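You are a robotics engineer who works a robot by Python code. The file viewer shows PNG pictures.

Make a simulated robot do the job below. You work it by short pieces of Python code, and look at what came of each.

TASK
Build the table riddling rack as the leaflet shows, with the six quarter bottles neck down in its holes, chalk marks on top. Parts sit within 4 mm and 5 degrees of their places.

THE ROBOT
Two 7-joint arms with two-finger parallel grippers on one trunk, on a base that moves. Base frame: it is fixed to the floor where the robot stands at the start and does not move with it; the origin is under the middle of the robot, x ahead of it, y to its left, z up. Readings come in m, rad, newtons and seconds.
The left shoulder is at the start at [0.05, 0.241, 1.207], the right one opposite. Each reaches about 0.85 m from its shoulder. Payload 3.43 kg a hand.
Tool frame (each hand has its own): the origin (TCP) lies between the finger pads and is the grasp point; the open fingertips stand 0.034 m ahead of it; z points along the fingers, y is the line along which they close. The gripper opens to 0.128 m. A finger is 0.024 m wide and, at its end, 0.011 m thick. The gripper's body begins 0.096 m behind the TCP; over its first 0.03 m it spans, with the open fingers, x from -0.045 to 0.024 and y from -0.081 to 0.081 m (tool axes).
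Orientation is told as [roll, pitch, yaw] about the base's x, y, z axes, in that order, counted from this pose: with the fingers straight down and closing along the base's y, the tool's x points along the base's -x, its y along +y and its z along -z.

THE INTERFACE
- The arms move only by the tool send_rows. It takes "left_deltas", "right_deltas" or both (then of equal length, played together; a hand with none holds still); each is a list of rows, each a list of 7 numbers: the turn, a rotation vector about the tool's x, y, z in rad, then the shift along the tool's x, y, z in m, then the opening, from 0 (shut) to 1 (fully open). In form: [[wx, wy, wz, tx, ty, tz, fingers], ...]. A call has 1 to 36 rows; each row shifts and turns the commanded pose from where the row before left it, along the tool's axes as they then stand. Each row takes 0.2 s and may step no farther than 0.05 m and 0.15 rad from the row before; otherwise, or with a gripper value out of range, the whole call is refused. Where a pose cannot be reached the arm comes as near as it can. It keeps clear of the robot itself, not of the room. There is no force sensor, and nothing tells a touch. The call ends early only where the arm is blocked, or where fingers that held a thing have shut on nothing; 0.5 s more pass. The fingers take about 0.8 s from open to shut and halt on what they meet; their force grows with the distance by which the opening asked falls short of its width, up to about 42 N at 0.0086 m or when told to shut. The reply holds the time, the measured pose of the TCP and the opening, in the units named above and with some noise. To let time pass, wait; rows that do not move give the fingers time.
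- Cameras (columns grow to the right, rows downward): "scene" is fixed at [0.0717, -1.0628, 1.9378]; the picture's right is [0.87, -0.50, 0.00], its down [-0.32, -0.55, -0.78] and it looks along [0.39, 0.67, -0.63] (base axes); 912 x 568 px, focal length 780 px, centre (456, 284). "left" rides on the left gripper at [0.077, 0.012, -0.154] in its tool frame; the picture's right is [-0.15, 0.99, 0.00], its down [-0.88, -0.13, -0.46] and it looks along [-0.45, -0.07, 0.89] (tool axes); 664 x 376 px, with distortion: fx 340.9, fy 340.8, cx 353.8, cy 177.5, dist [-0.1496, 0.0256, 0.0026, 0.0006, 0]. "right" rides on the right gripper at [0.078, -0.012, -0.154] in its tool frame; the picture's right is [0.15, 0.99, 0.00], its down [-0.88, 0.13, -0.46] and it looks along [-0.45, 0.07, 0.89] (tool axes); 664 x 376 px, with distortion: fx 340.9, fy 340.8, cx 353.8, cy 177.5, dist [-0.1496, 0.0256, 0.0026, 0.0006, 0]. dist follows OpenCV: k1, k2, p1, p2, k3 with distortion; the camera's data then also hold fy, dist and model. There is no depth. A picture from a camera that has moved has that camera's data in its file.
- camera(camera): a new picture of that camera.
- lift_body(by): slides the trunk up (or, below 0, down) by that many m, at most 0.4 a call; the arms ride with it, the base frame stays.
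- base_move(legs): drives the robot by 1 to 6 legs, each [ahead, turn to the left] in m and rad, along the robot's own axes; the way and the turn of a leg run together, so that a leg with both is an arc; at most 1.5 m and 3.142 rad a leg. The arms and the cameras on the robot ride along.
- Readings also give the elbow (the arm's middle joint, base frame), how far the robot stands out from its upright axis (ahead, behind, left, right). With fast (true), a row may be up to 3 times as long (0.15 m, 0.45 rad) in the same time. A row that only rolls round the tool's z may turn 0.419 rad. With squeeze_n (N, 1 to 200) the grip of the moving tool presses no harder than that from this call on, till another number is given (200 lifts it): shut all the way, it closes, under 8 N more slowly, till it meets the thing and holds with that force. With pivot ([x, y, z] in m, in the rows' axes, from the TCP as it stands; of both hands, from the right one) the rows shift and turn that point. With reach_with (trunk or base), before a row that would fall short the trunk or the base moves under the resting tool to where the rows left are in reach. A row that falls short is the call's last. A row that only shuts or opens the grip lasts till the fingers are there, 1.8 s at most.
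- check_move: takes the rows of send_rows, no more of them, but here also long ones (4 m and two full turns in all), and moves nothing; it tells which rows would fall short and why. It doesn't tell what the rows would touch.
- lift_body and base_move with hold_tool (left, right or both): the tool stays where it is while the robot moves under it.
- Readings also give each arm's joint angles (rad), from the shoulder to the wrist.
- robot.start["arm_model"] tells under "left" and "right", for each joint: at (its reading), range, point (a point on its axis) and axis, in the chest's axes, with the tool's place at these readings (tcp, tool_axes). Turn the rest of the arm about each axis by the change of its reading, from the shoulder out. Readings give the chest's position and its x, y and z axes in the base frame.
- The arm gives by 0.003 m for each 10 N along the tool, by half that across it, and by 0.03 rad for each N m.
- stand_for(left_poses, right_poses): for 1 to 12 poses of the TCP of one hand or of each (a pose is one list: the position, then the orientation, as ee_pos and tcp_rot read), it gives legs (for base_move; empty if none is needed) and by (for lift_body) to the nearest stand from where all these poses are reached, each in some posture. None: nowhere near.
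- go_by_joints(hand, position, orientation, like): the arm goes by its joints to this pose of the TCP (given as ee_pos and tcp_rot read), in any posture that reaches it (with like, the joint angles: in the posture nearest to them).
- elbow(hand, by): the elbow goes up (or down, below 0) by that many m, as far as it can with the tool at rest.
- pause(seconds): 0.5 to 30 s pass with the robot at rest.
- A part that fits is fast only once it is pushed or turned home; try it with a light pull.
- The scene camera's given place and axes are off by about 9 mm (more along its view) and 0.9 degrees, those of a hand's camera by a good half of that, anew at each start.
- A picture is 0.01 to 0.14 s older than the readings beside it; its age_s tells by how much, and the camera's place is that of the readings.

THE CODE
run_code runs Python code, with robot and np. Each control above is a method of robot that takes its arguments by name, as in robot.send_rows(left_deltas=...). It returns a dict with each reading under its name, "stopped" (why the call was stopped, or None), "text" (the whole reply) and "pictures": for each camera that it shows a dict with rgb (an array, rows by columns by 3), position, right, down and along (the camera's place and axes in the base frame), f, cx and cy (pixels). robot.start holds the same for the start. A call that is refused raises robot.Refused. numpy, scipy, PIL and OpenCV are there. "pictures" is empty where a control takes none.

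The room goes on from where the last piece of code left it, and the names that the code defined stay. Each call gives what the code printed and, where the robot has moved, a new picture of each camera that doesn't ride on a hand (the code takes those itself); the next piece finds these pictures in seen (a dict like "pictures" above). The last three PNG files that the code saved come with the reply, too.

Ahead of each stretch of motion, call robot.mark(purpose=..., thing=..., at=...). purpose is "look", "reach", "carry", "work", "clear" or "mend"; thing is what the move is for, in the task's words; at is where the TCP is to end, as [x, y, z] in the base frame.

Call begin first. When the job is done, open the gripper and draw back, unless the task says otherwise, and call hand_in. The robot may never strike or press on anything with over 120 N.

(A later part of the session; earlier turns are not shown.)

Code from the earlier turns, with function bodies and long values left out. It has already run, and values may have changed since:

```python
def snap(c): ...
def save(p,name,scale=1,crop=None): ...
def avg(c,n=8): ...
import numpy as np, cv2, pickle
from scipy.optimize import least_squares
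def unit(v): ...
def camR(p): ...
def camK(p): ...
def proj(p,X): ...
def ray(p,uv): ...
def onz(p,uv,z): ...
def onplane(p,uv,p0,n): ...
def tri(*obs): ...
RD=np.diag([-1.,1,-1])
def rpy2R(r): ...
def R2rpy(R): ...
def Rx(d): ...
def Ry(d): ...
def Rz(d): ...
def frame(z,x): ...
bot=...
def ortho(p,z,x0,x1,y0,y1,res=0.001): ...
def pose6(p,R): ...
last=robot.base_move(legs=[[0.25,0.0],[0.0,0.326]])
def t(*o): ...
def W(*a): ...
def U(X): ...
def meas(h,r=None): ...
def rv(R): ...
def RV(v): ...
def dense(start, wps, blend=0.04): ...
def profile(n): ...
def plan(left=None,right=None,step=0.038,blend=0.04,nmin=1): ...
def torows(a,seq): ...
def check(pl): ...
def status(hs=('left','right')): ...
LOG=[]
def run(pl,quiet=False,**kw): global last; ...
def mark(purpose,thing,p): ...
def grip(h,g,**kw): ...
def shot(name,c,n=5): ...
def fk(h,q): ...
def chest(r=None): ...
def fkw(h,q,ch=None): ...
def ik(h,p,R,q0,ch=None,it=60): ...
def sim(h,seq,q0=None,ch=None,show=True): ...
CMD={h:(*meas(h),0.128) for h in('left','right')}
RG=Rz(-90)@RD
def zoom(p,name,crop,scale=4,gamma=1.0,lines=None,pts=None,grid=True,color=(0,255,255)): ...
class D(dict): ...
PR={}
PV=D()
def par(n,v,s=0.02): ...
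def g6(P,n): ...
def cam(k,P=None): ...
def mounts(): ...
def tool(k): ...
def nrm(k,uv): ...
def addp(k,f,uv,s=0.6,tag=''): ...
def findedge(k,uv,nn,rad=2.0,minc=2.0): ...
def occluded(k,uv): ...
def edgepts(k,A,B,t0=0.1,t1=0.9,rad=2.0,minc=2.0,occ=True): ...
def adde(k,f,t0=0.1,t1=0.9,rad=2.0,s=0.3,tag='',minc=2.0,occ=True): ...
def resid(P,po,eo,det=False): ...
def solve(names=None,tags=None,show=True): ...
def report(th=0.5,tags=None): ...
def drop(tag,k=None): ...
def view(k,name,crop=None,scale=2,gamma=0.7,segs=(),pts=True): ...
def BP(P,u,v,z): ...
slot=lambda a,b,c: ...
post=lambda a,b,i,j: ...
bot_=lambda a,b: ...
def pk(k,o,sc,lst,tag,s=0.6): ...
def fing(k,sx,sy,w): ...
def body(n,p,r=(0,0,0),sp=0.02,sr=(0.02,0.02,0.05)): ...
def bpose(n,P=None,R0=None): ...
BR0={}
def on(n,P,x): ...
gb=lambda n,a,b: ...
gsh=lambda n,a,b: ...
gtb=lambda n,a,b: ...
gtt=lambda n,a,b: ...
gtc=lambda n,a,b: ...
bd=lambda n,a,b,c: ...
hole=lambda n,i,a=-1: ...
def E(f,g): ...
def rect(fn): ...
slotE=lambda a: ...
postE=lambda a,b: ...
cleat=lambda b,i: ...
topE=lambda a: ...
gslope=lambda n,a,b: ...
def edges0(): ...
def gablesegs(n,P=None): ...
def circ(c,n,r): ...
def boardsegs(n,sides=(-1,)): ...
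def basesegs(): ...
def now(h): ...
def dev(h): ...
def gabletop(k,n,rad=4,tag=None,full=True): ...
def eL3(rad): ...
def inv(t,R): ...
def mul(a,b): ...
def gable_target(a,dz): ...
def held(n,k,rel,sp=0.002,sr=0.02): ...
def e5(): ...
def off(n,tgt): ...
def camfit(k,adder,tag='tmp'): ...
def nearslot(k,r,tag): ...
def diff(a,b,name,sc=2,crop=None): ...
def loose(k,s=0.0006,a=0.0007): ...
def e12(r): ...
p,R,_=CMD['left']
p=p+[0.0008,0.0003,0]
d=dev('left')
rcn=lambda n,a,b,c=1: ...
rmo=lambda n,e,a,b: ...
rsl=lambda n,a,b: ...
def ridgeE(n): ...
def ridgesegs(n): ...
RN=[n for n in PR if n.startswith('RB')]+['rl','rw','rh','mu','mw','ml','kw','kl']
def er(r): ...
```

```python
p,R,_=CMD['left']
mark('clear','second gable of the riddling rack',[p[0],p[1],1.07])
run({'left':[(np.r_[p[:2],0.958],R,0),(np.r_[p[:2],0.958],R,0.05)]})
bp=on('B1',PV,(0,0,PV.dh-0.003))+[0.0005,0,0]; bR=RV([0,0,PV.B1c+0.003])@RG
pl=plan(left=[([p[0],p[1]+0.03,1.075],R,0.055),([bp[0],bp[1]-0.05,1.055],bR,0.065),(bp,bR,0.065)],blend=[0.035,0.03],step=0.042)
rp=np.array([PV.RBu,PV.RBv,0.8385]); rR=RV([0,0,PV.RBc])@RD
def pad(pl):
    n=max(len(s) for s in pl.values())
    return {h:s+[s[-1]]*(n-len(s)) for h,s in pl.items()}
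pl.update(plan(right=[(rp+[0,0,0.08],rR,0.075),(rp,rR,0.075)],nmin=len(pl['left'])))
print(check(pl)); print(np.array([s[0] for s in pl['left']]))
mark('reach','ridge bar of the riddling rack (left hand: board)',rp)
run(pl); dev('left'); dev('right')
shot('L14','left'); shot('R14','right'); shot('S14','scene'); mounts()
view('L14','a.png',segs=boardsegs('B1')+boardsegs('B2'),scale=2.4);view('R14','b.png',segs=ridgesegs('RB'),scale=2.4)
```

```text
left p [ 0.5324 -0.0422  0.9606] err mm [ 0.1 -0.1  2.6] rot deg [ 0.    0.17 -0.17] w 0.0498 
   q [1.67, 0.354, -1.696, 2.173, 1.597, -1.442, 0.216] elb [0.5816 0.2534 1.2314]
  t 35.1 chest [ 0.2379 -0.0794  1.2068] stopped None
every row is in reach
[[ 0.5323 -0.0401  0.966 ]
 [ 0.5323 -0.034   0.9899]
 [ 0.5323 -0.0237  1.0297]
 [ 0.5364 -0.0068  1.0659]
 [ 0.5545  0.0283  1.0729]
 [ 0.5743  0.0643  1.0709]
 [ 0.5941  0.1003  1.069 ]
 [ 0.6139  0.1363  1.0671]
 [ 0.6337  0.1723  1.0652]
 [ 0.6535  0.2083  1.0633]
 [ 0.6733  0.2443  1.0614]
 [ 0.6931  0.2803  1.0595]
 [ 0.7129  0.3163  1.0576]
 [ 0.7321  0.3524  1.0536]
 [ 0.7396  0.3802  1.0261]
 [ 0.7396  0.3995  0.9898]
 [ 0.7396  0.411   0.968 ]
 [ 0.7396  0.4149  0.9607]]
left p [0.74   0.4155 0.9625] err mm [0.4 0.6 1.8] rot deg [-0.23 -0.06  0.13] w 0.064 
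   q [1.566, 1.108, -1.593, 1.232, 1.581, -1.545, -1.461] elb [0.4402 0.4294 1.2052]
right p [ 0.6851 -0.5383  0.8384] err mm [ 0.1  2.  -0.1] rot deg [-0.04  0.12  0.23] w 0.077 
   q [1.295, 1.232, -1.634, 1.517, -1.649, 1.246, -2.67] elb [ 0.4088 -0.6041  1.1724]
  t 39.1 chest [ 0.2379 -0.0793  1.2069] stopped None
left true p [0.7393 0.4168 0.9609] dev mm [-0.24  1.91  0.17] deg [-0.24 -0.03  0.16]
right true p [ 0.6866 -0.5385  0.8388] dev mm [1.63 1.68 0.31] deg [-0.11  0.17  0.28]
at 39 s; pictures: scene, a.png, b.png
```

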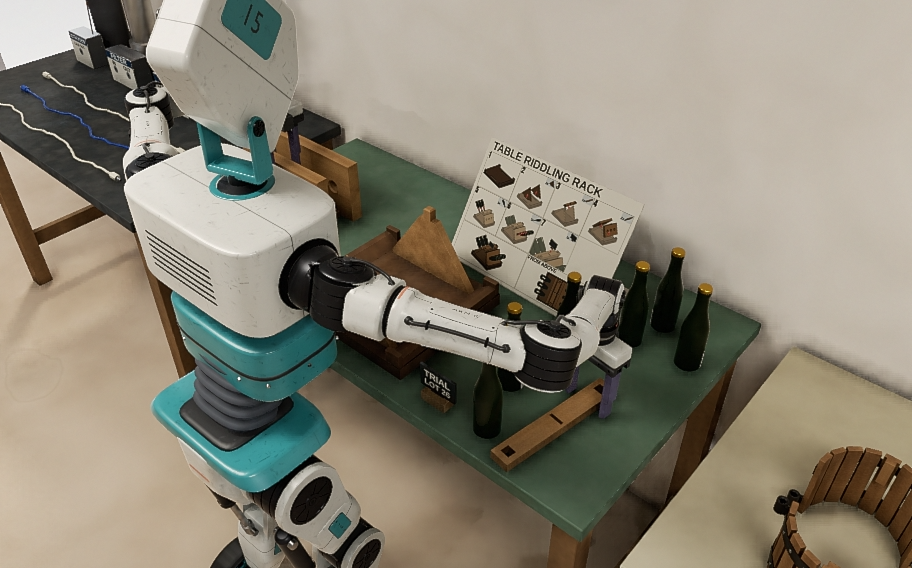

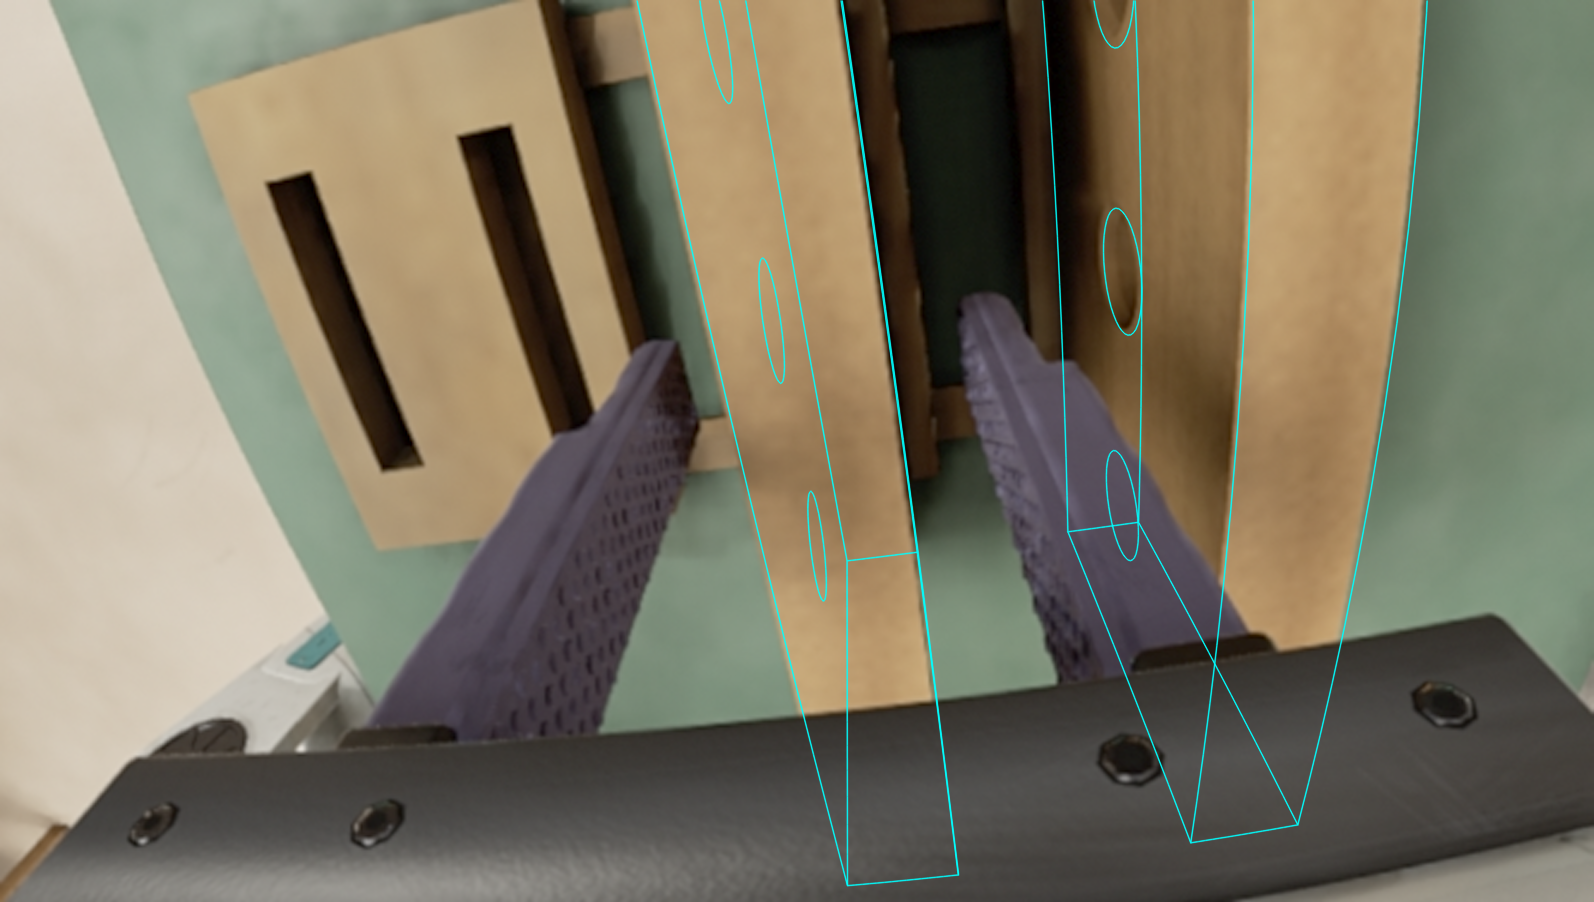

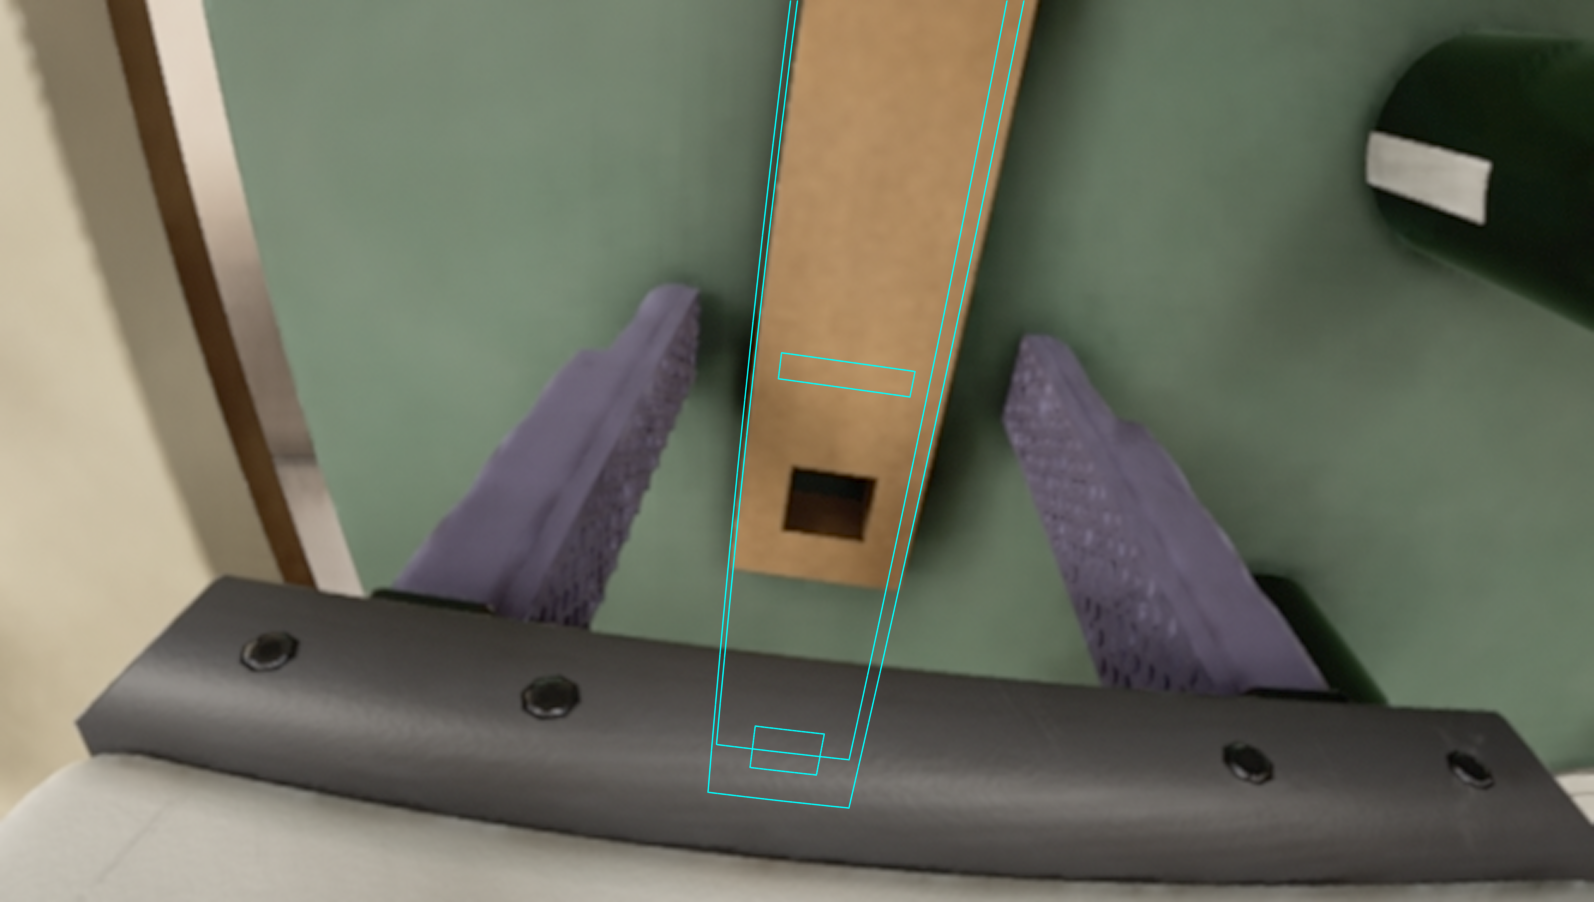

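```python
body('RC',(.597,-.523,.8005),(0,0,np.radians(-9.5)),sp=(.01,.01,.0005),sr=(.001,.001,.05))
loose('R14')
pk('R14',(0,0),2.4,[(rcn('RC',1,-1),(733,570)),(rcn('RC',1,1),(904,591)),(rmo('RC',1,-1,-1),(792,465)),(rmo('RC',1,1,1),(863,542))],'rc')
RN=[n for n in PR if n.startswith('RC')]
solve(RN,['rc'])
def er2(r):
    drop('e.RC'); Q=ridgeE('RC')
    for key in('top','mf'):
        for i,e in enumerate(Q[key]):
            if (key,i)!=('top',0): adde('R14',e,*((.03,.97) if key=='top' and i%2 else (.15,.85)),rad=r,tag='e.RC%s%d'%(key,i))
    adde('S14',Q['top'][0],rad=r,tag='e.RCa');adde('S14',Q['top'][1],.05,.7,rad=r,tag='e.RCb');adde('S14',Q['top'][3],.3,.95,rad=r,tag='e.RCc')
    for e in Q['mn']: adde('S14',e,.2,.8,rad=r,tag='e.RCm')
er2(3);solve(RN,['rc','e.RC'],False);er2(2)
drop('e.RBsl')
pk('R14',(0,0),2.4,[(fing('R14',1,1,.077),(1021,336)),(fing('R14',-1,1,.077),(1003,418)),(fing('R14',1,-1,.077),(699,287))],'fing',1)
solve();report(.6)
view('R14','b.png',segs=ridgesegs('RC'),scale=2.4);view('S14','c.png',(470,365,630,480),7,segs=ridgesegs('RC'));diff('S11','S14','d.png',1.5)
```

```text
cost 3.9 n 14
RCu 0.5989(0.5); RCa 0.0000(1.0); RCv -0.5260(1.3); RCb -0.0001(1.0); RCz 0.8006(0.5); RCc -0.1558(9.8)
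cost 226.6 n 3019
left0 0.0064(0.4); left1 -0.0006(0.5); left2 0.0106(0.8); left3 0.0065(0.9); left4 -0.0011(0.8); left5 0.0053(0.9); right0 -0.0018(0.5); right1 0.0025(0.6); right2 0.0036(0.8); right3 0.0088(1.4); right4 -0.0009(1.2); right5 0.0011(1.0); scene0 -0.0037(3.0); scene1 0.0007(3.0); scene2 -0.0006(2.1); scene3 0.0077(1.8); scene4 0.0066(1.7); scene5 0.0064(1.0); bu 0.6538(0.3); bv -0.0439(0.2); byaw -0.0118(0.9); zt 0.8001(0.8); zb 0.8295(0.7); bl 0.1600(0.2); bw 0.1751(0.3); su 0.1221(0.1); sw 0.0094(0.1); sl 0.0605(0.1); zp 0.8602(0.7); pv0 0.1361(0.3); pv1 0.1718(0.2); pu0 0.1469(0.3); pu1 0.1597(0.2); fx 0.0117(0.2); fz 0.0337(0.8); fy 0.0005(0.3); G1u 0.5488(0.3); G1a -0.0007(1.3); G1v 0.4174(0.4); G1b 0.0001(1.4); G1z 0.8239(0.8); G1c -0.0096(1.5); G2u 0.6285(0.3); G2a -0.0009(1.5); G2v 0.4166(0.5); G2b 0.0011(1.3); G2z 0.8239(0.8); G2c -0.0103(1.3); B1u 0.7389(0.5); B1a 0.0005(1.8); B1v 0.4152(0.9); B1b -0.0002(2.6); B1z 0.8046(1.2); B1c -0.0100(1.8); B2u 0.8391(0.6); B2a 0.0003(1.7); B2v 0.4145(0.8); B2b -0.0010(2.9); B2z 0.8041(1.2); B2c -0.0097(2.1); gt 0.0090(0.0); gw 0.1249(0.3); gh 0.1449(0.4); gs 0.0231(0.2); tv 0.0097(0.2); th 0.0267(0.3); tc 0.0025(0.3); dt 0.0162(0.1); dl 0.1449(0.7); dh 0.1592(0.9); hz 0.0799(1.2); hp 0.0789(1.0); hr 0.0180(20.0); cv0 0.1254(0.2); cv1 0.1549(0.2); cz 0.8504(0.7); H1u 0.7747(0.5); H1a -0.0011(3.5); H1v -0.0474(0.6); H1b 0.0012(3.2); H1z 0.8608(0.7); H1c -0.0044(3.0); F1u 0.7751(0.5); F1a -0.0084(4.7); F1v -0.0455(0.4); F1b 0.0047(7.6); F1z 0.8302(0.8); F1c -0.0063(4.3); H2u 0.5310(0.9); H2a 0.0010(5.5); H2v -0.0428(0.8); H2b -0.0023(5.4); H2z 0.8616(1.0); H2c -0.0001(7.0); F2u 0.5315(2.0); F2a -0.0000(10.0); F2v -0.0424(2.0); F2b -0.0000(10.0); F2z 0.8294(2.0); F2c -0.0000(10.0); RBu 0.6858(0.6); RBa -0.0001(1.0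); RBv -0.5399(0.5); RBb 0.0004(1.0); RBz 0.8007(0.7); RBc -0.1606(1.4); rl 0.1451(0.3); rw 0.0221(0.1); rh 0.0197(0.3); mu 0.1221(0.3); mw 0.0092(0.1); ml 0.0103(0.1); kw 0.0034(0.5); kl 0.0150(0.5); RCu 0.5982(0.6); RCa -0.0001(1.0); RCv -0.5239(0.3); RCb -0.0007(1.1); RCz 0.8004(0.5); RCc -0.1766(1.6)
L1 base9 pt [ 1.27 -0.39]
R1 brd0 pt [-1.32  0.16]
R1 brd1 pt [-0.4   1.97]
S0 ridge3 pt [-1.35  1.24]
R14 rc0 pt [-1.3 -0.9]
R14 rc1 pt [-1.76 -0.01]
R14 fing1 pt [-1.05  1.25]
R14 fing2 pt [0.11 1.54]
L0 e.cl1-1 edge n 8 mean -0.40 sd 1.16
L1 e.cl1-1 edge n 20 mean 0.05 sd 1.13
L0 e.G2.-1.-1 edge n 19 mean -0.45 sd 0.40
L3 e.G1s-1 edge n 25 mean -0.30 sd 0.74
L3 e.G2x1 edge n 8 mean 0.18 sd 0.61
L12 e.F1s edge n 18 mean -0.07 sd 0.69
L11 e.G1x1 edge n 6 mean 0.14 sd 0.65
at 39 s; pictures: b.png, c.png, d.png
```

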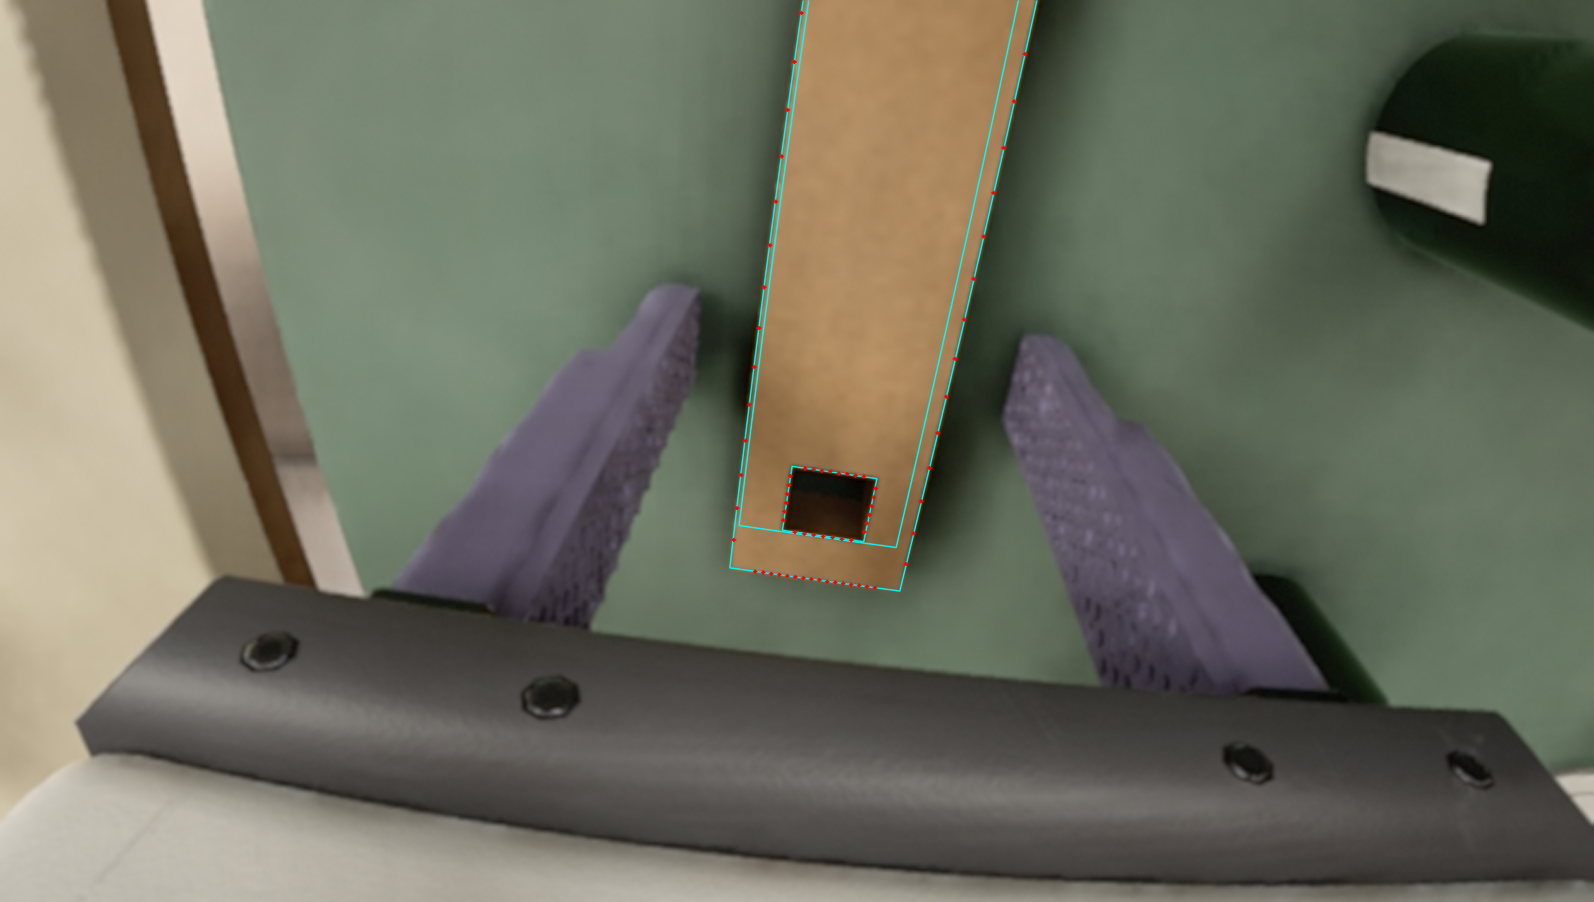

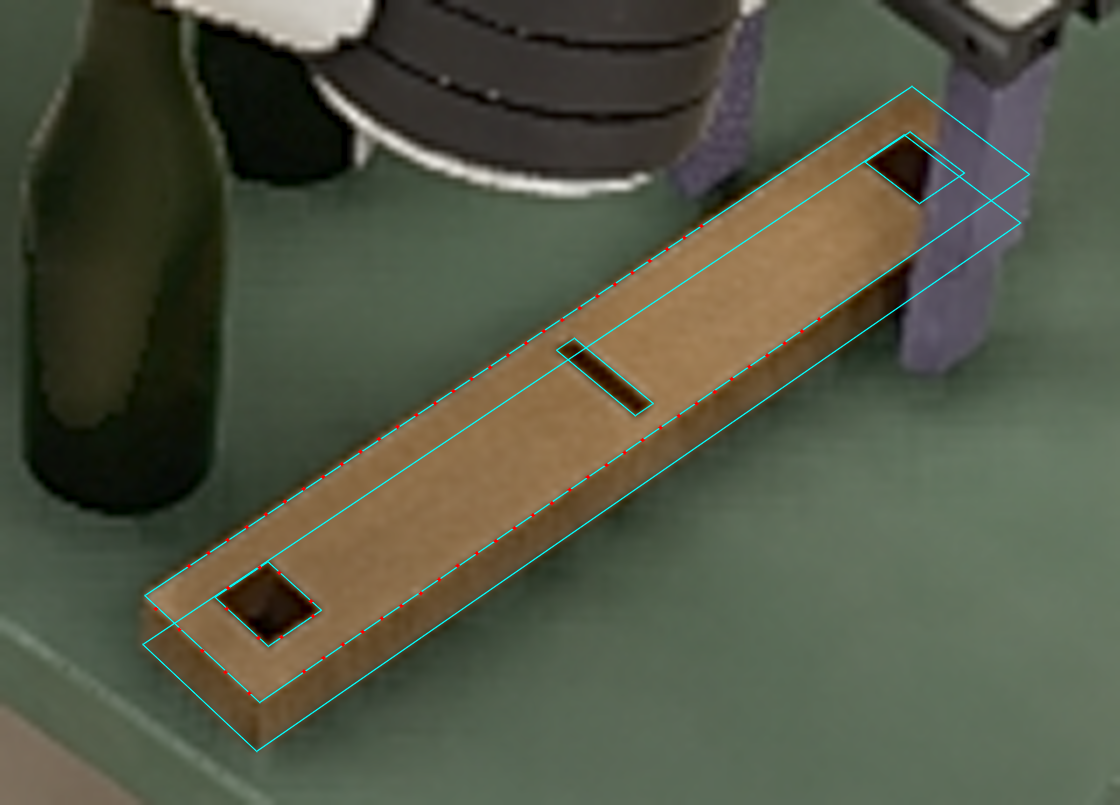

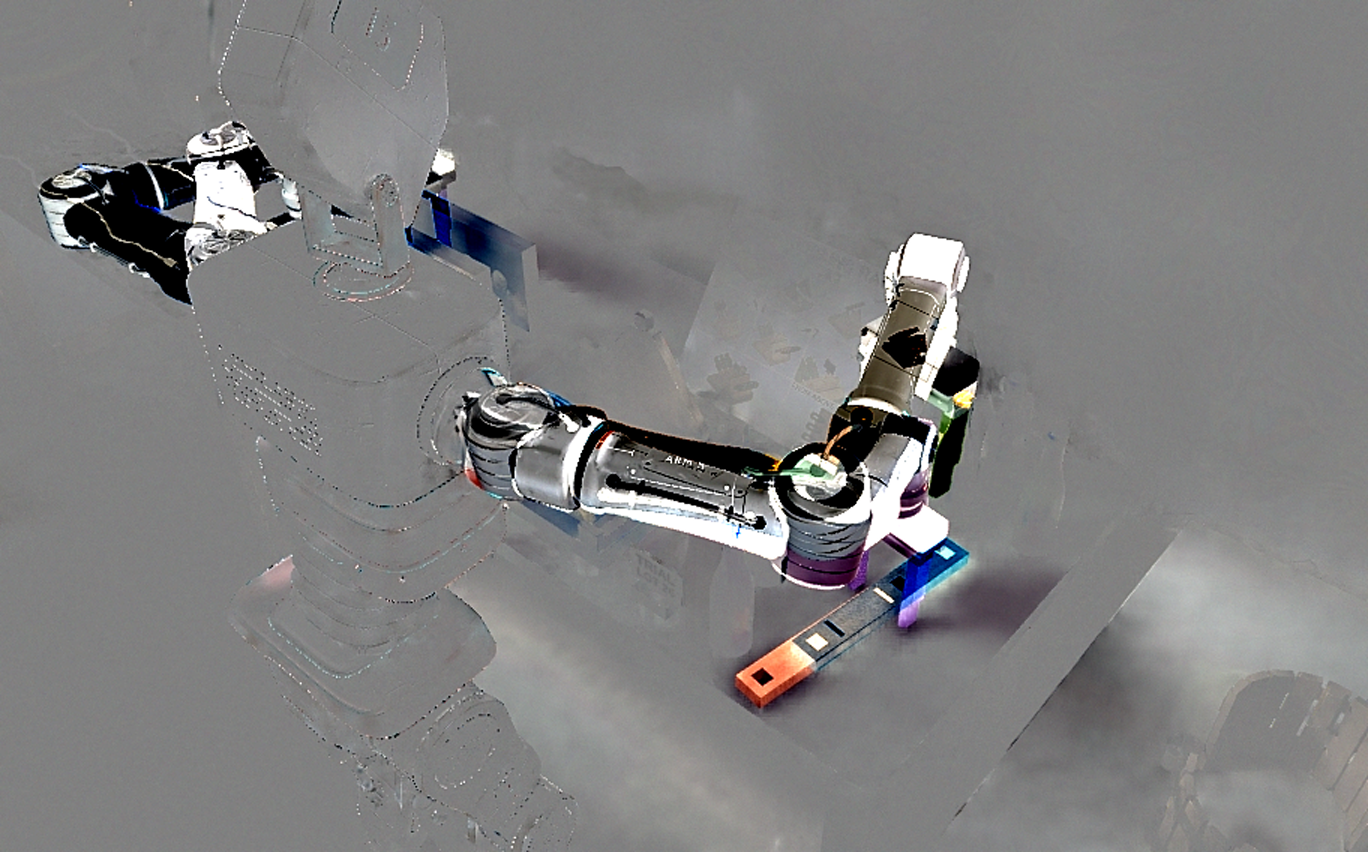

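```python
cS=cam('S0')
print('b2',tri((cS,(440+299.5/4,230+306/4)),(cam('R1'),(140/5,171/5)),(cam('R5'),(1379/2.4,153/2.4))))
for k,(t_,b) in bot.items(): print(k,onz(cS,(440+t_[0]/4,230+t_[1]/4),0.995))
rp=np.array([PV.RCu-0.0005,PV.RCv-0.001,0.838]); rR=RV([0,0,PV.RCc])@RD
p=CMD['right'][0]
pl=plan(right=[((p+rp)/2+[0,0,0.008],rR,0.075),(rp,rR,0.075)],step=0.03)
print(check(pl))
mark('reach','ridge bar of the riddling rack',rp)
run(pl); dev('right')
shot('R15','right'); view('R15','b.png',segs=ridgesegs('RC'),scale=2.4)
```

```text
b2 (array([ 0.6304, -0.3905,  1.0028]), array([0.1962, 0.3869, 0.5877]))
b1 [ 0.5132 -0.4246  0.995 ]
b2 [ 0.6376 -0.385   0.995 ]
b3 [ 0.7874 -0.4177  0.995 ]
b4 [ 0.9069 -0.5009  0.995 ]
b5 [ 0.993  -0.5326  0.995 ]
b6 [ 0.9219 -0.6293  0.995 ]
every row is in reach
right p [ 0.5973 -0.522   0.8383] err mm [-0.5  2.8  0.3] rot deg [-0.24 -0.02  0.01] w 0.077 
   q [1.234, 1.475, -1.648, 1.892, -1.744, 1.194, -2.503] elb [ 0.3416 -0.627   1.1905]
  t 40.6 chest [ 0.2379 -0.0793  1.2069] stopped None
right true p [ 0.5964 -0.522   0.8381] dev mm [-1.32  2.83  0.11] deg [-0.18 -0.15  0.15]
at 41 s; pictures: scene, b.png
```

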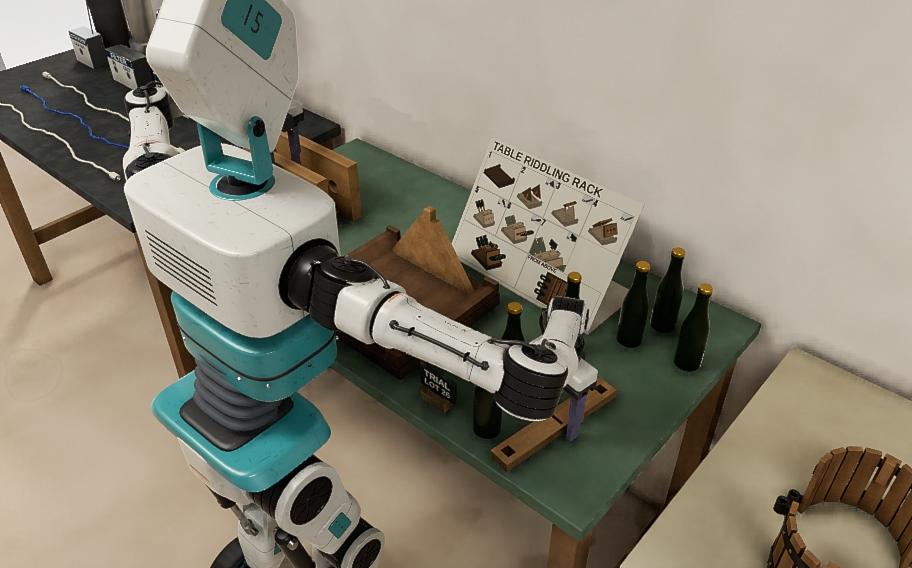

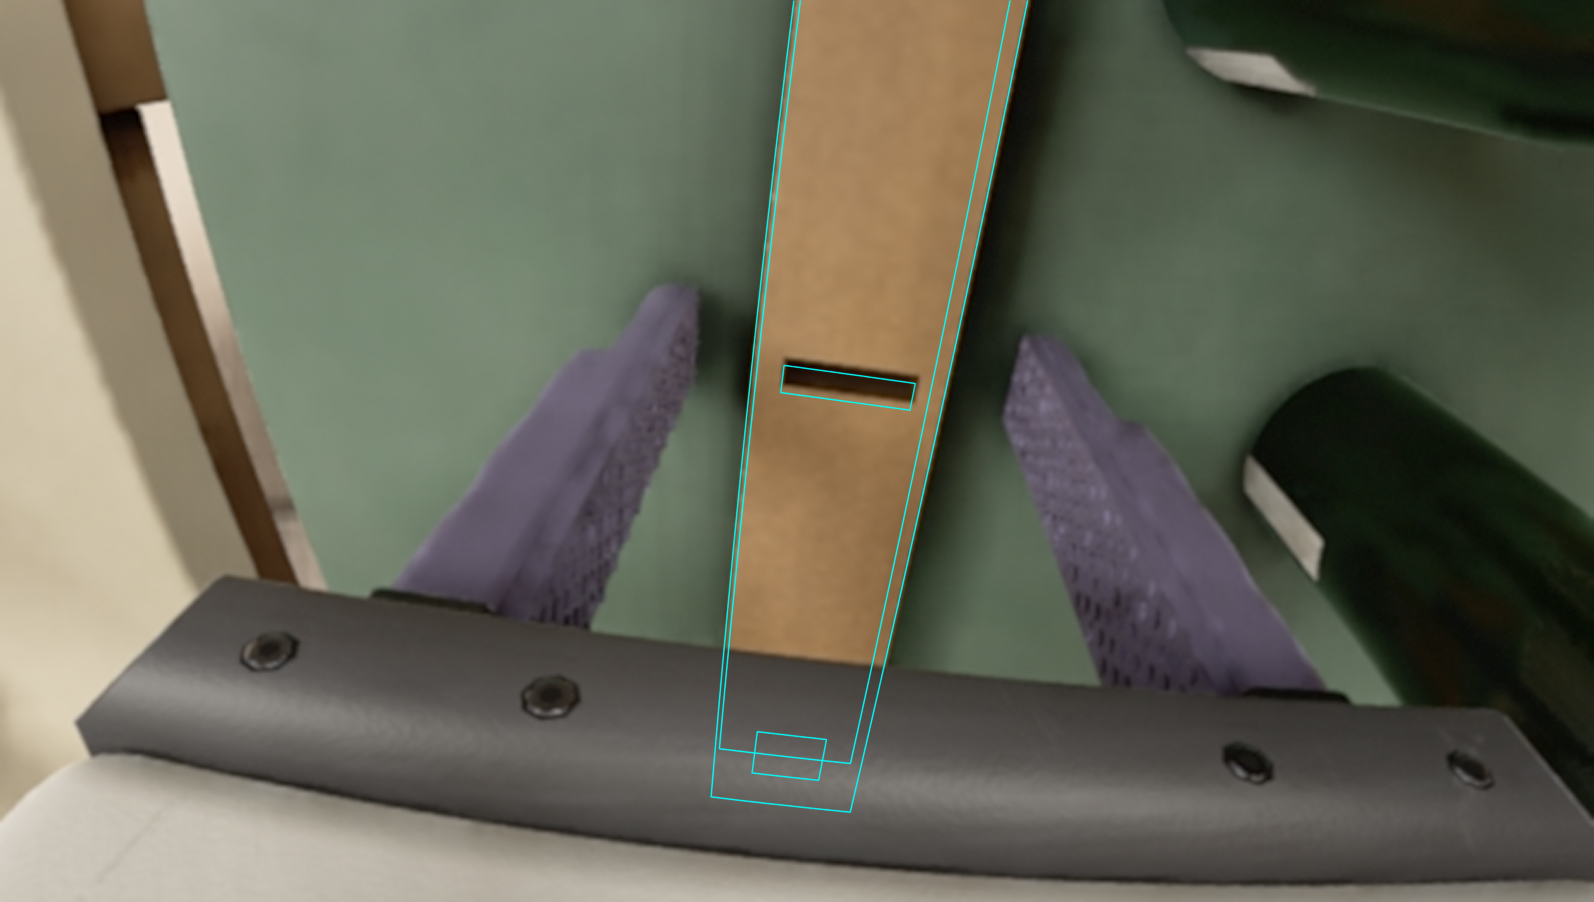

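```python
def resync(h,since=0):
    obs=[]
    for r,c in LOG[since:]:
        t_,R_=meas(h,r)
        if np.linalg.norm(t_-c[h][0])<0.004: obs.append((c[h],t_,R_))
    c0=np.array([0.65,0,1.0])
    def F(x):
        X=RV(x[3:]); return np.concatenate([np.r_[(X@(c[0]-c0)+c0+x[:3]-t_)/0.001,rv(X@c[1]@R_.T)/0.003] for c,t_,R_ in obs])
    x=least_squares(F,np.zeros(6),loss='soft_l1').x; X=RV(x[3:]); c=CMD[h]
    CMD[h]=(X@(c[0]-c0)+c0+x[:3],X@c[1],c[2]); print(h,'resync',len(obs),x*1e3)
resync('right');resync('left'); SY=len(LOG)
p,R,_=CMD['right']
mark('reach','ridge bar of the riddling rack',p)
grip('right',0.0)
assert 0.04<last['right_grip_width']<0.046
hp=BP(PV,0,0,PV.zb+PV.gh+PV.th+0.007+0.038); hR=RV([0,0,PV.byaw])@RD
pl=plan(right=[(p+[0.005,-0.012,0.25],R,0),(hp+[0,0,0.035],hR,0),(hp,hR,0)],blend=[0.04,0.02],step=0.04)
print(check(pl))
mark('carry','ridge bar of the riddling rack',hp-[0,0,0.034])
run(pl); dev('right')
shot('R16','right');shot('S16','scene');shot('L16','left'); mounts()
BR0['RH']=RV([0,0,PV.byaw]); body('RH',hp-[0,0,0.038],sp=.002,sr=.01)
sg=basesegs()+gablesegs('F2')+gablesegs('F1')+ridgesegs('RH')
view('R16','a.png',segs=sg,scale=2.4);view('S16','c.png',(320,170,480,300),7,segs=sg)
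```

```text
right resync 18 [-1.1649  1.5606 -0.6518  0.1526 -2.1979  0.9509]
left resync 15 [-0.43    0.5716  1.6204 -1.9159 -1.3587  0.2486]
right p [ 0.5974 -0.5223  0.8383] err mm [-0.   1.   1.1] rot deg [-0.22  0.22 -0.16] w 0.0434 
   q [1.234, 1.473, -1.648, 1.89, -1.744, 1.194, -2.503] elb [ 0.3416 -0.627   1.1905]
  t 41.8 chest [ 0.2379 -0.0793  1.2069] stopped None
every row is in reach
right p [ 0.6567 -0.044   1.0459] err mm [ 2.8 -0.1 -0.2] rot deg [-0.12 -0.06 -0.15] w 0.0434 
   q [1.677, 0.122, -1.463, 1.543, -1.468, 1.696, -1.686] elb [ 0.5984 -0.3374  1.2402]
  t 46.7 chest [ 0.238  -0.0793  1.207 ] stopped None
right true p [ 0.657  -0.0441  1.0454] dev mm [ 3.18 -0.16 -0.64] deg [-0.   -0.01 -0.04]
at 47 s; pictures: scene, a.png, c.png
```

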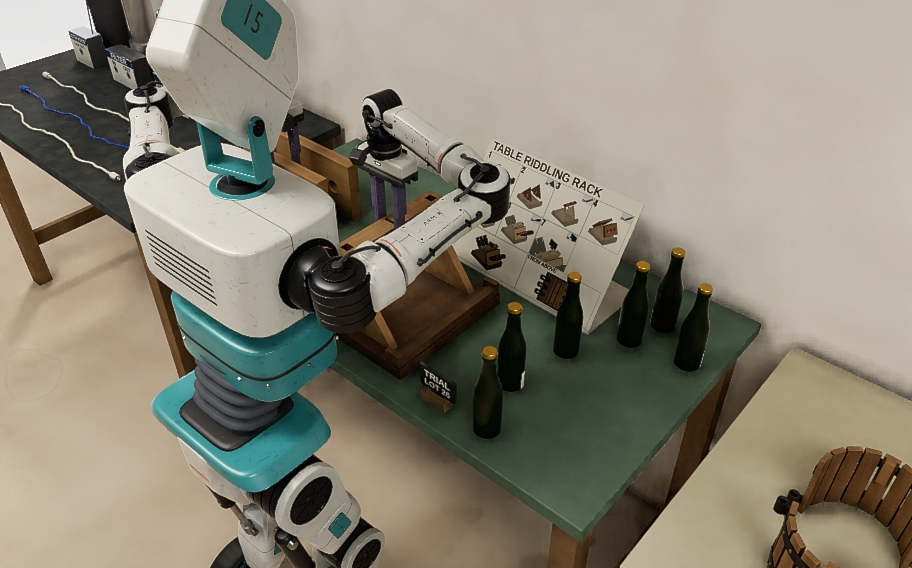

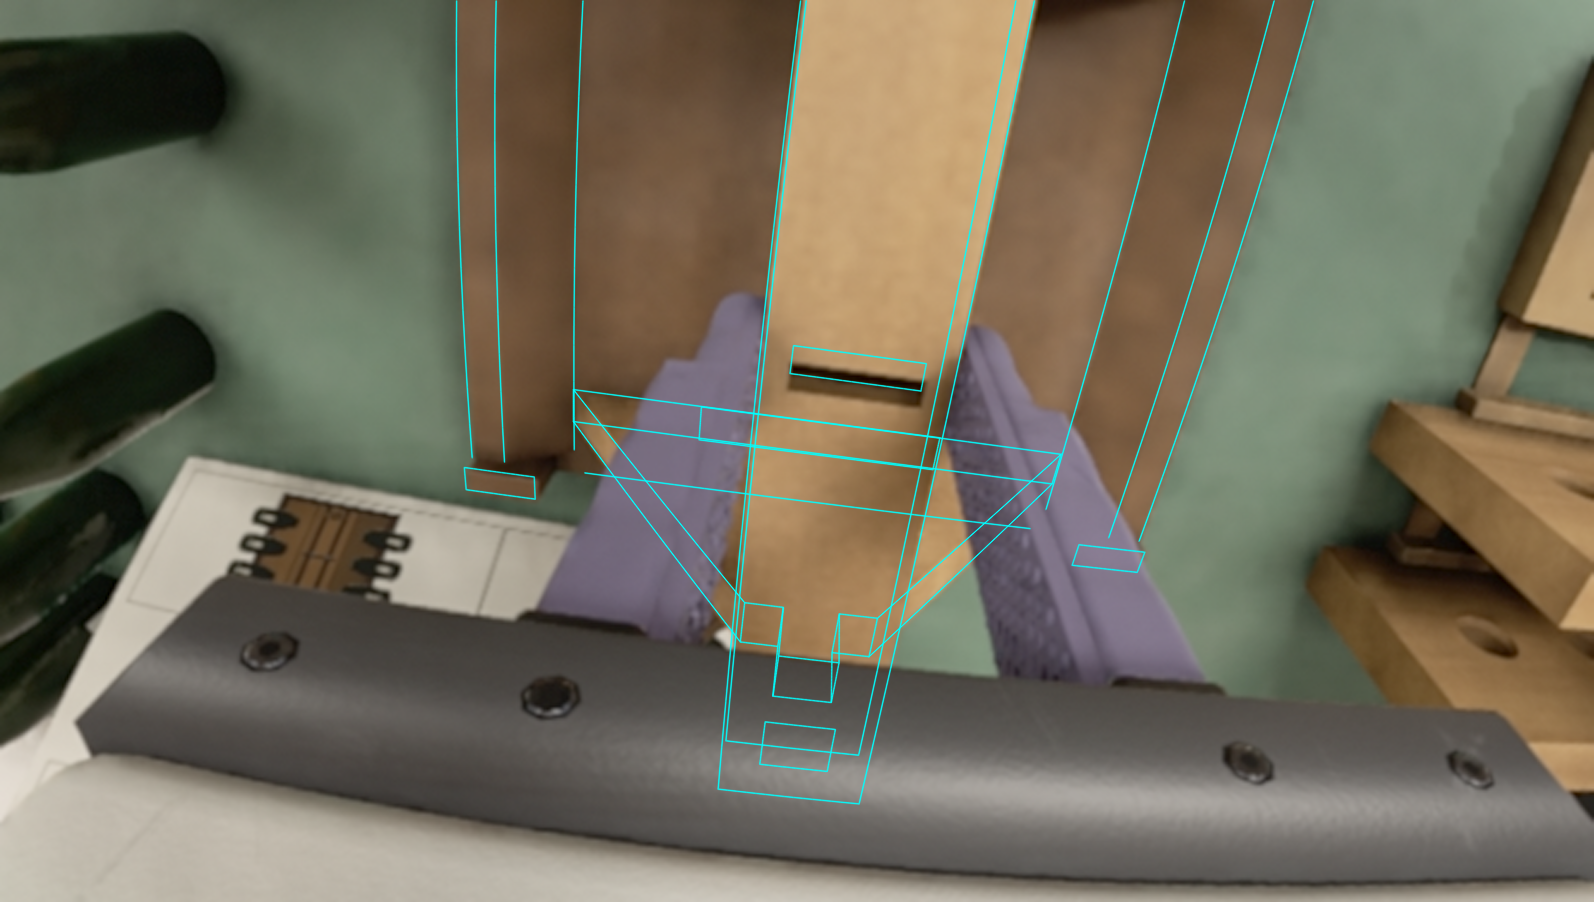

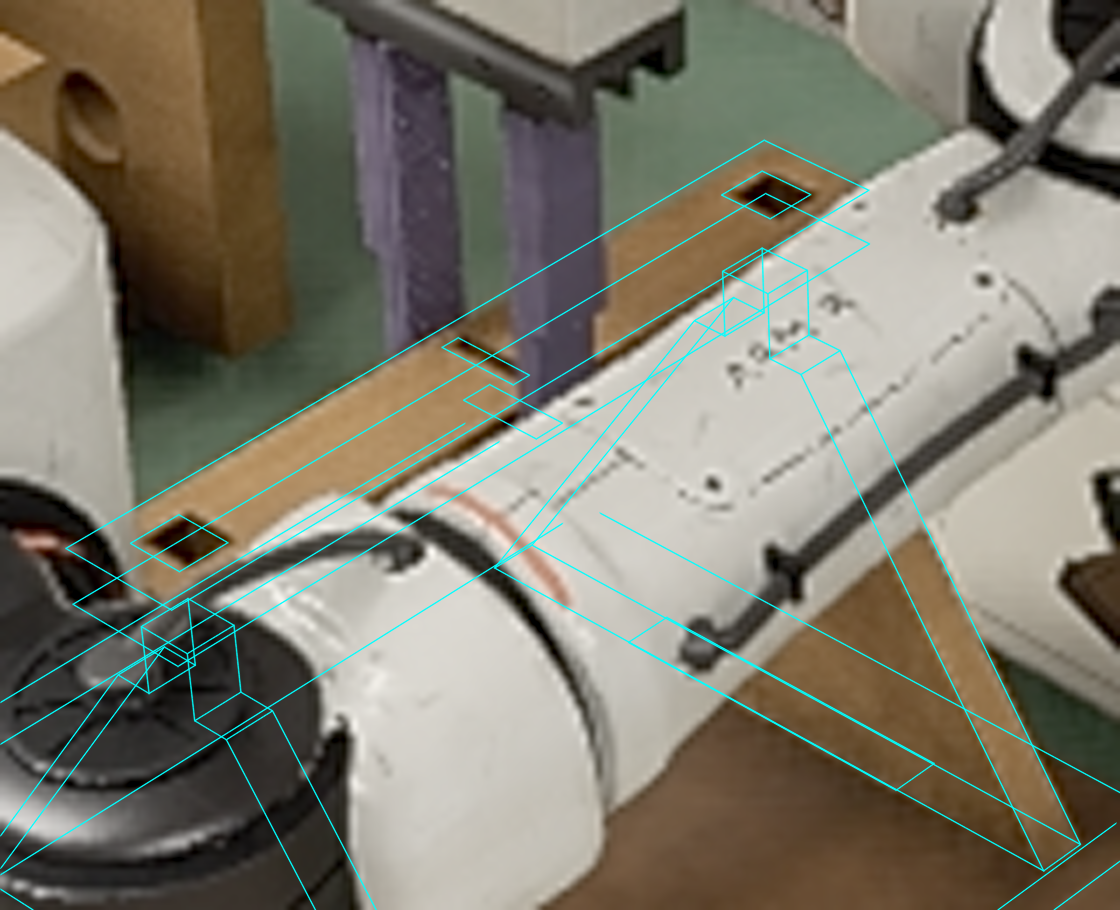

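```python
loose('R16');loose('R15'); PV['RHu']+=0.0035; PR['RHu']=(PV['RHu'],0.003)
def e16(r):
    for k in('R16','S16','R15'): drop('e.',k)
    Q=ridgeE('RH');k='R16'
    adde(k,Q['top'][1],.2,.45,rad=r,tag='e.RHt1');adde(k,Q['top'][3],.55,.8,rad=r,tag='e.RHt3')
    adde(k,Q['top'][1],.6,.8,rad=r,tag='e.RHt1b')
    for i,e in enumerate(Q['sl']): adde(k,e,*((.15,.85) if i%2==0 else (.35,.65)),rad=r,tag='e.RHs%d'%i)
    for b in(-1,1): adde(k,cleat(b,2),.25,.95,rad=r,tag='e.cl2%d'%b)
    for i in(1,2): adde(k,postE(1,-1)[i],.25,.75,rad=r,tag='e.post%d'%i)
    adde(k,gslope('F1',1,1),.3,.95,rad=r,tag='e.F1s')
    for a in(-1,1): adde(k,E(bd('B1',a,-1,0),bd('B1',a,-1,1)),.05,.5,rad=r,tag='e.B1s%d'%a)
    adde(k,E(bd('B2',1,-1,0),bd('B2',1,-1,1)),rad=r,tag='e.B2s')
    k='S16'
    for key in('mn','mf'):
        for i,e in enumerate(Q[key]): adde(k,e,.25,.75,rad=1.5,s=.4,tag='e.RH%s%d'%(key,i))
    adde(k,Q['top'][1],.1,.42,rad=1.5,tag='e.RHa');adde(k,Q['top'][1],.8,.97,rad=1.5,tag='e.RHb');adde(k,Q['top'][2],.15,.7,rad=1.5,tag='e.RHc')
    adde(k,gslope('F2',1,-1),.05,.4,rad=1.5,tag='e.F2a');adde(k,E(gb('F2',-1,-1),gb('F2',-1,1)),.03,.4,rad=1.5,tag='e.F2b')
    Q=ridgeE('RC');k='R15'
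    for i in(1,3): adde(k,Q['top'][i],.2,.8,rad=r,tag='e.RCt%d'%i)
    for i,e in enumerate(Q['sl']): adde(k,e,*((.15,.85) if i%2==0 else (.35,.65)),rad=r+1,tag='e.RCs%d'%i)
e16(3);solve(show=False);e16(2);solve(show=False);report(.6)
off('RH',(BP(PV,0,0,PV.zb+PV.gh),RV([0,0,PV.byaw])))
print(g6(PV,'R16_')*1e3,g6(PV,'right')*1e3,PV.kw,PV.kl,PV.rh)
for e,n in((1,'F1'),(-1,'F2')): print(n,on('RH',PV,(e*PV.mu,0,0))-on(n,PV,(0,0,PV.gh+PV.th)))
```

```text
L1 base9 pt [ 1.29 -0.37]
R1 brd0 pt [-1.32  0.13]
R1 brd1 pt [-0.4   1.92]
S0 ridge3 pt [-1.35  1.23]
R14 rc0 pt [-1.26 -0.9 ]
R14 rc1 pt [-1.75 -0.03]
R14 fing1 pt [-0.92  1.48]
R14 fing2 pt [0.09 1.78]
L0 e.cl1-1 edge n 8 mean -0.41 sd 1.16
L1 e.cl1-1 edge n 20 mean 0.03 sd 1.13
L0 e.G2.-1.-1 edge n 19 mean -0.46 sd 0.40
L3 e.G1s-1 edge n 25 mean -0.30 sd 0.74
L3 e.G2x1 edge n 8 mean 0.18 sd 0.61
L12 e.F1s edge n 18 mean -0.11 sd 0.73
L11 e.G1x1 edge n 6 mean 0.14 sd 0.65
offset mm [ 4.01 -0.29 32.12] deg [-0.01  0.21 -0.2 ]
[-0.6081 -0.2453 -0.2819  0.0744 -0.5026  0.4474] [-1.9222  2.403   3.3491  8.3775 -1.4522  1.9013] 0.003424510710893517 0.015422362295860704 0.01973103961147256
F1 [ 0.0047 -0.0013  0.0043]
F2 [ 0.0038 -0.0006  0.0057]
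at 47 s; pictures: none, as the robot has not moved
```

```python
p,R,_=CMD['right']; p=p+[-0.0042,0.0006,-0.002]; R=Rz(0.2)@Ry(-0.1)@R
mark('carry','ridge bar of the riddling rack',p-[0,0,0.030])
run(plan(right=[(p,R,0)],nmin=2)); dev('right')
shot('R17','right')
def ridgefit(k,n,dz):
    BR0[n]=RV([0,0,PV.byaw]); body(n,BP(PV,0,0,PV.zb+PV.gh+dz),sp=.002,sr=.004); loose(k)
    names=[x for x in PR if x.startswith(n) or x.startswith(k+'_')]
    for r in(3,2):
        drop('t.');Q=ridgeE(n)
        adde(k,Q['top'][1],.2,.45,rad=r,tag='t.1');adde(k,Q['top'][3],.55,.8,rad=r,tag='t.3');adde(k,Q['top'][1],.6,.8,rad=r,tag='t.1b')
        for i,e in enumerate(Q['sl']): adde(k,e,*((.15,.85) if i%2==0 else (.35,.65)),rad=r,tag='t.s%d'%i)
        for b in(-1,1): adde(k,cleat(b,2),.25,.95,rad=r,tag='t.cl2%d'%b)
        for i in(1,2): adde(k,postE(1,-1)[i],.25,.75,rad=r,tag='t.post%d'%i)
        adde(k,gslope('F1',1,1),.3,.95,rad=r,tag='t.F1s')
        solve(names,['t.'],False)
    report(.5,['t.']);drop('t.')
    off(n,(BP(PV,0,0,PV.zb+PV.gh),RV([0,0,PV.byaw])))
    for x in names: PR.pop(x)
ridgefit('R17','RI',0.030)
```

```text
right p [ 0.6509 -0.0435  1.0432] err mm [ 1.3 -0.2 -0.9] rot deg [-0.12  0.04 -0.35] w 0.0434 
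   q [1.674, 0.126, -1.464, 1.566, -1.468, 1.693, -1.667] elb [ 0.599  -0.337   1.2414]
  t 47.5 chest [ 0.238  -0.0793  1.207 ] stopped None
right true p [ 0.6508 -0.0459  1.0436] dev mm [ 1.16 -2.58 -0.41] deg [-0.03  0.06 -0.35]
R17 t.1b edge n 17 mean -0.17 sd 1.00
offset mm [-1.28  0.   29.99] deg [ 0.01 -0.   -0.19]
at 47 s; pictures: scene
```

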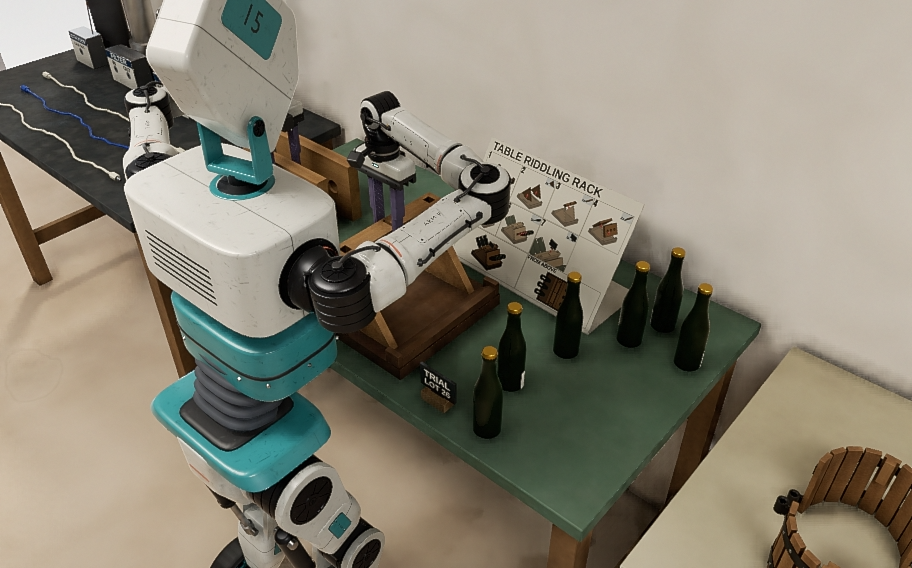

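```python
p,R,_=CMD['right']; p=p+[0.0007,0.0001,0]
run({'right':[(p-[0,0,d],R,0) for d in(0.002,0.005,0.009,0.013)]}); d=dev('right')
shot('R18','right');shot('S18','scene'); ridgefit('R18','RJ',0.017)
view('S18','c.png',(320,170,480,300),7)
```

```text
right p [ 0.6498 -0.0441  1.0305] err mm [-0.6 -0.8 -0.6] rot deg [-0.11  0.16 -0.35] w 0.0434 
   q [1.655, 0.127, -1.478, 1.574, -1.485, 1.676, -1.663] elb [ 0.5996 -0.3365  1.2339]
  t 48.7 chest [ 0.238  -0.0794  1.207 ] stopped None
right true p [ 0.6499 -0.044   1.03  ] dev mm [-0.43 -0.8  -1.06] deg [-0.18  0.16 -0.29]
offset mm [ 0.01  0.47 18.3 ] deg [-0.    0.04 -0.23]
at 49 s; pictures: scene, c.png
```

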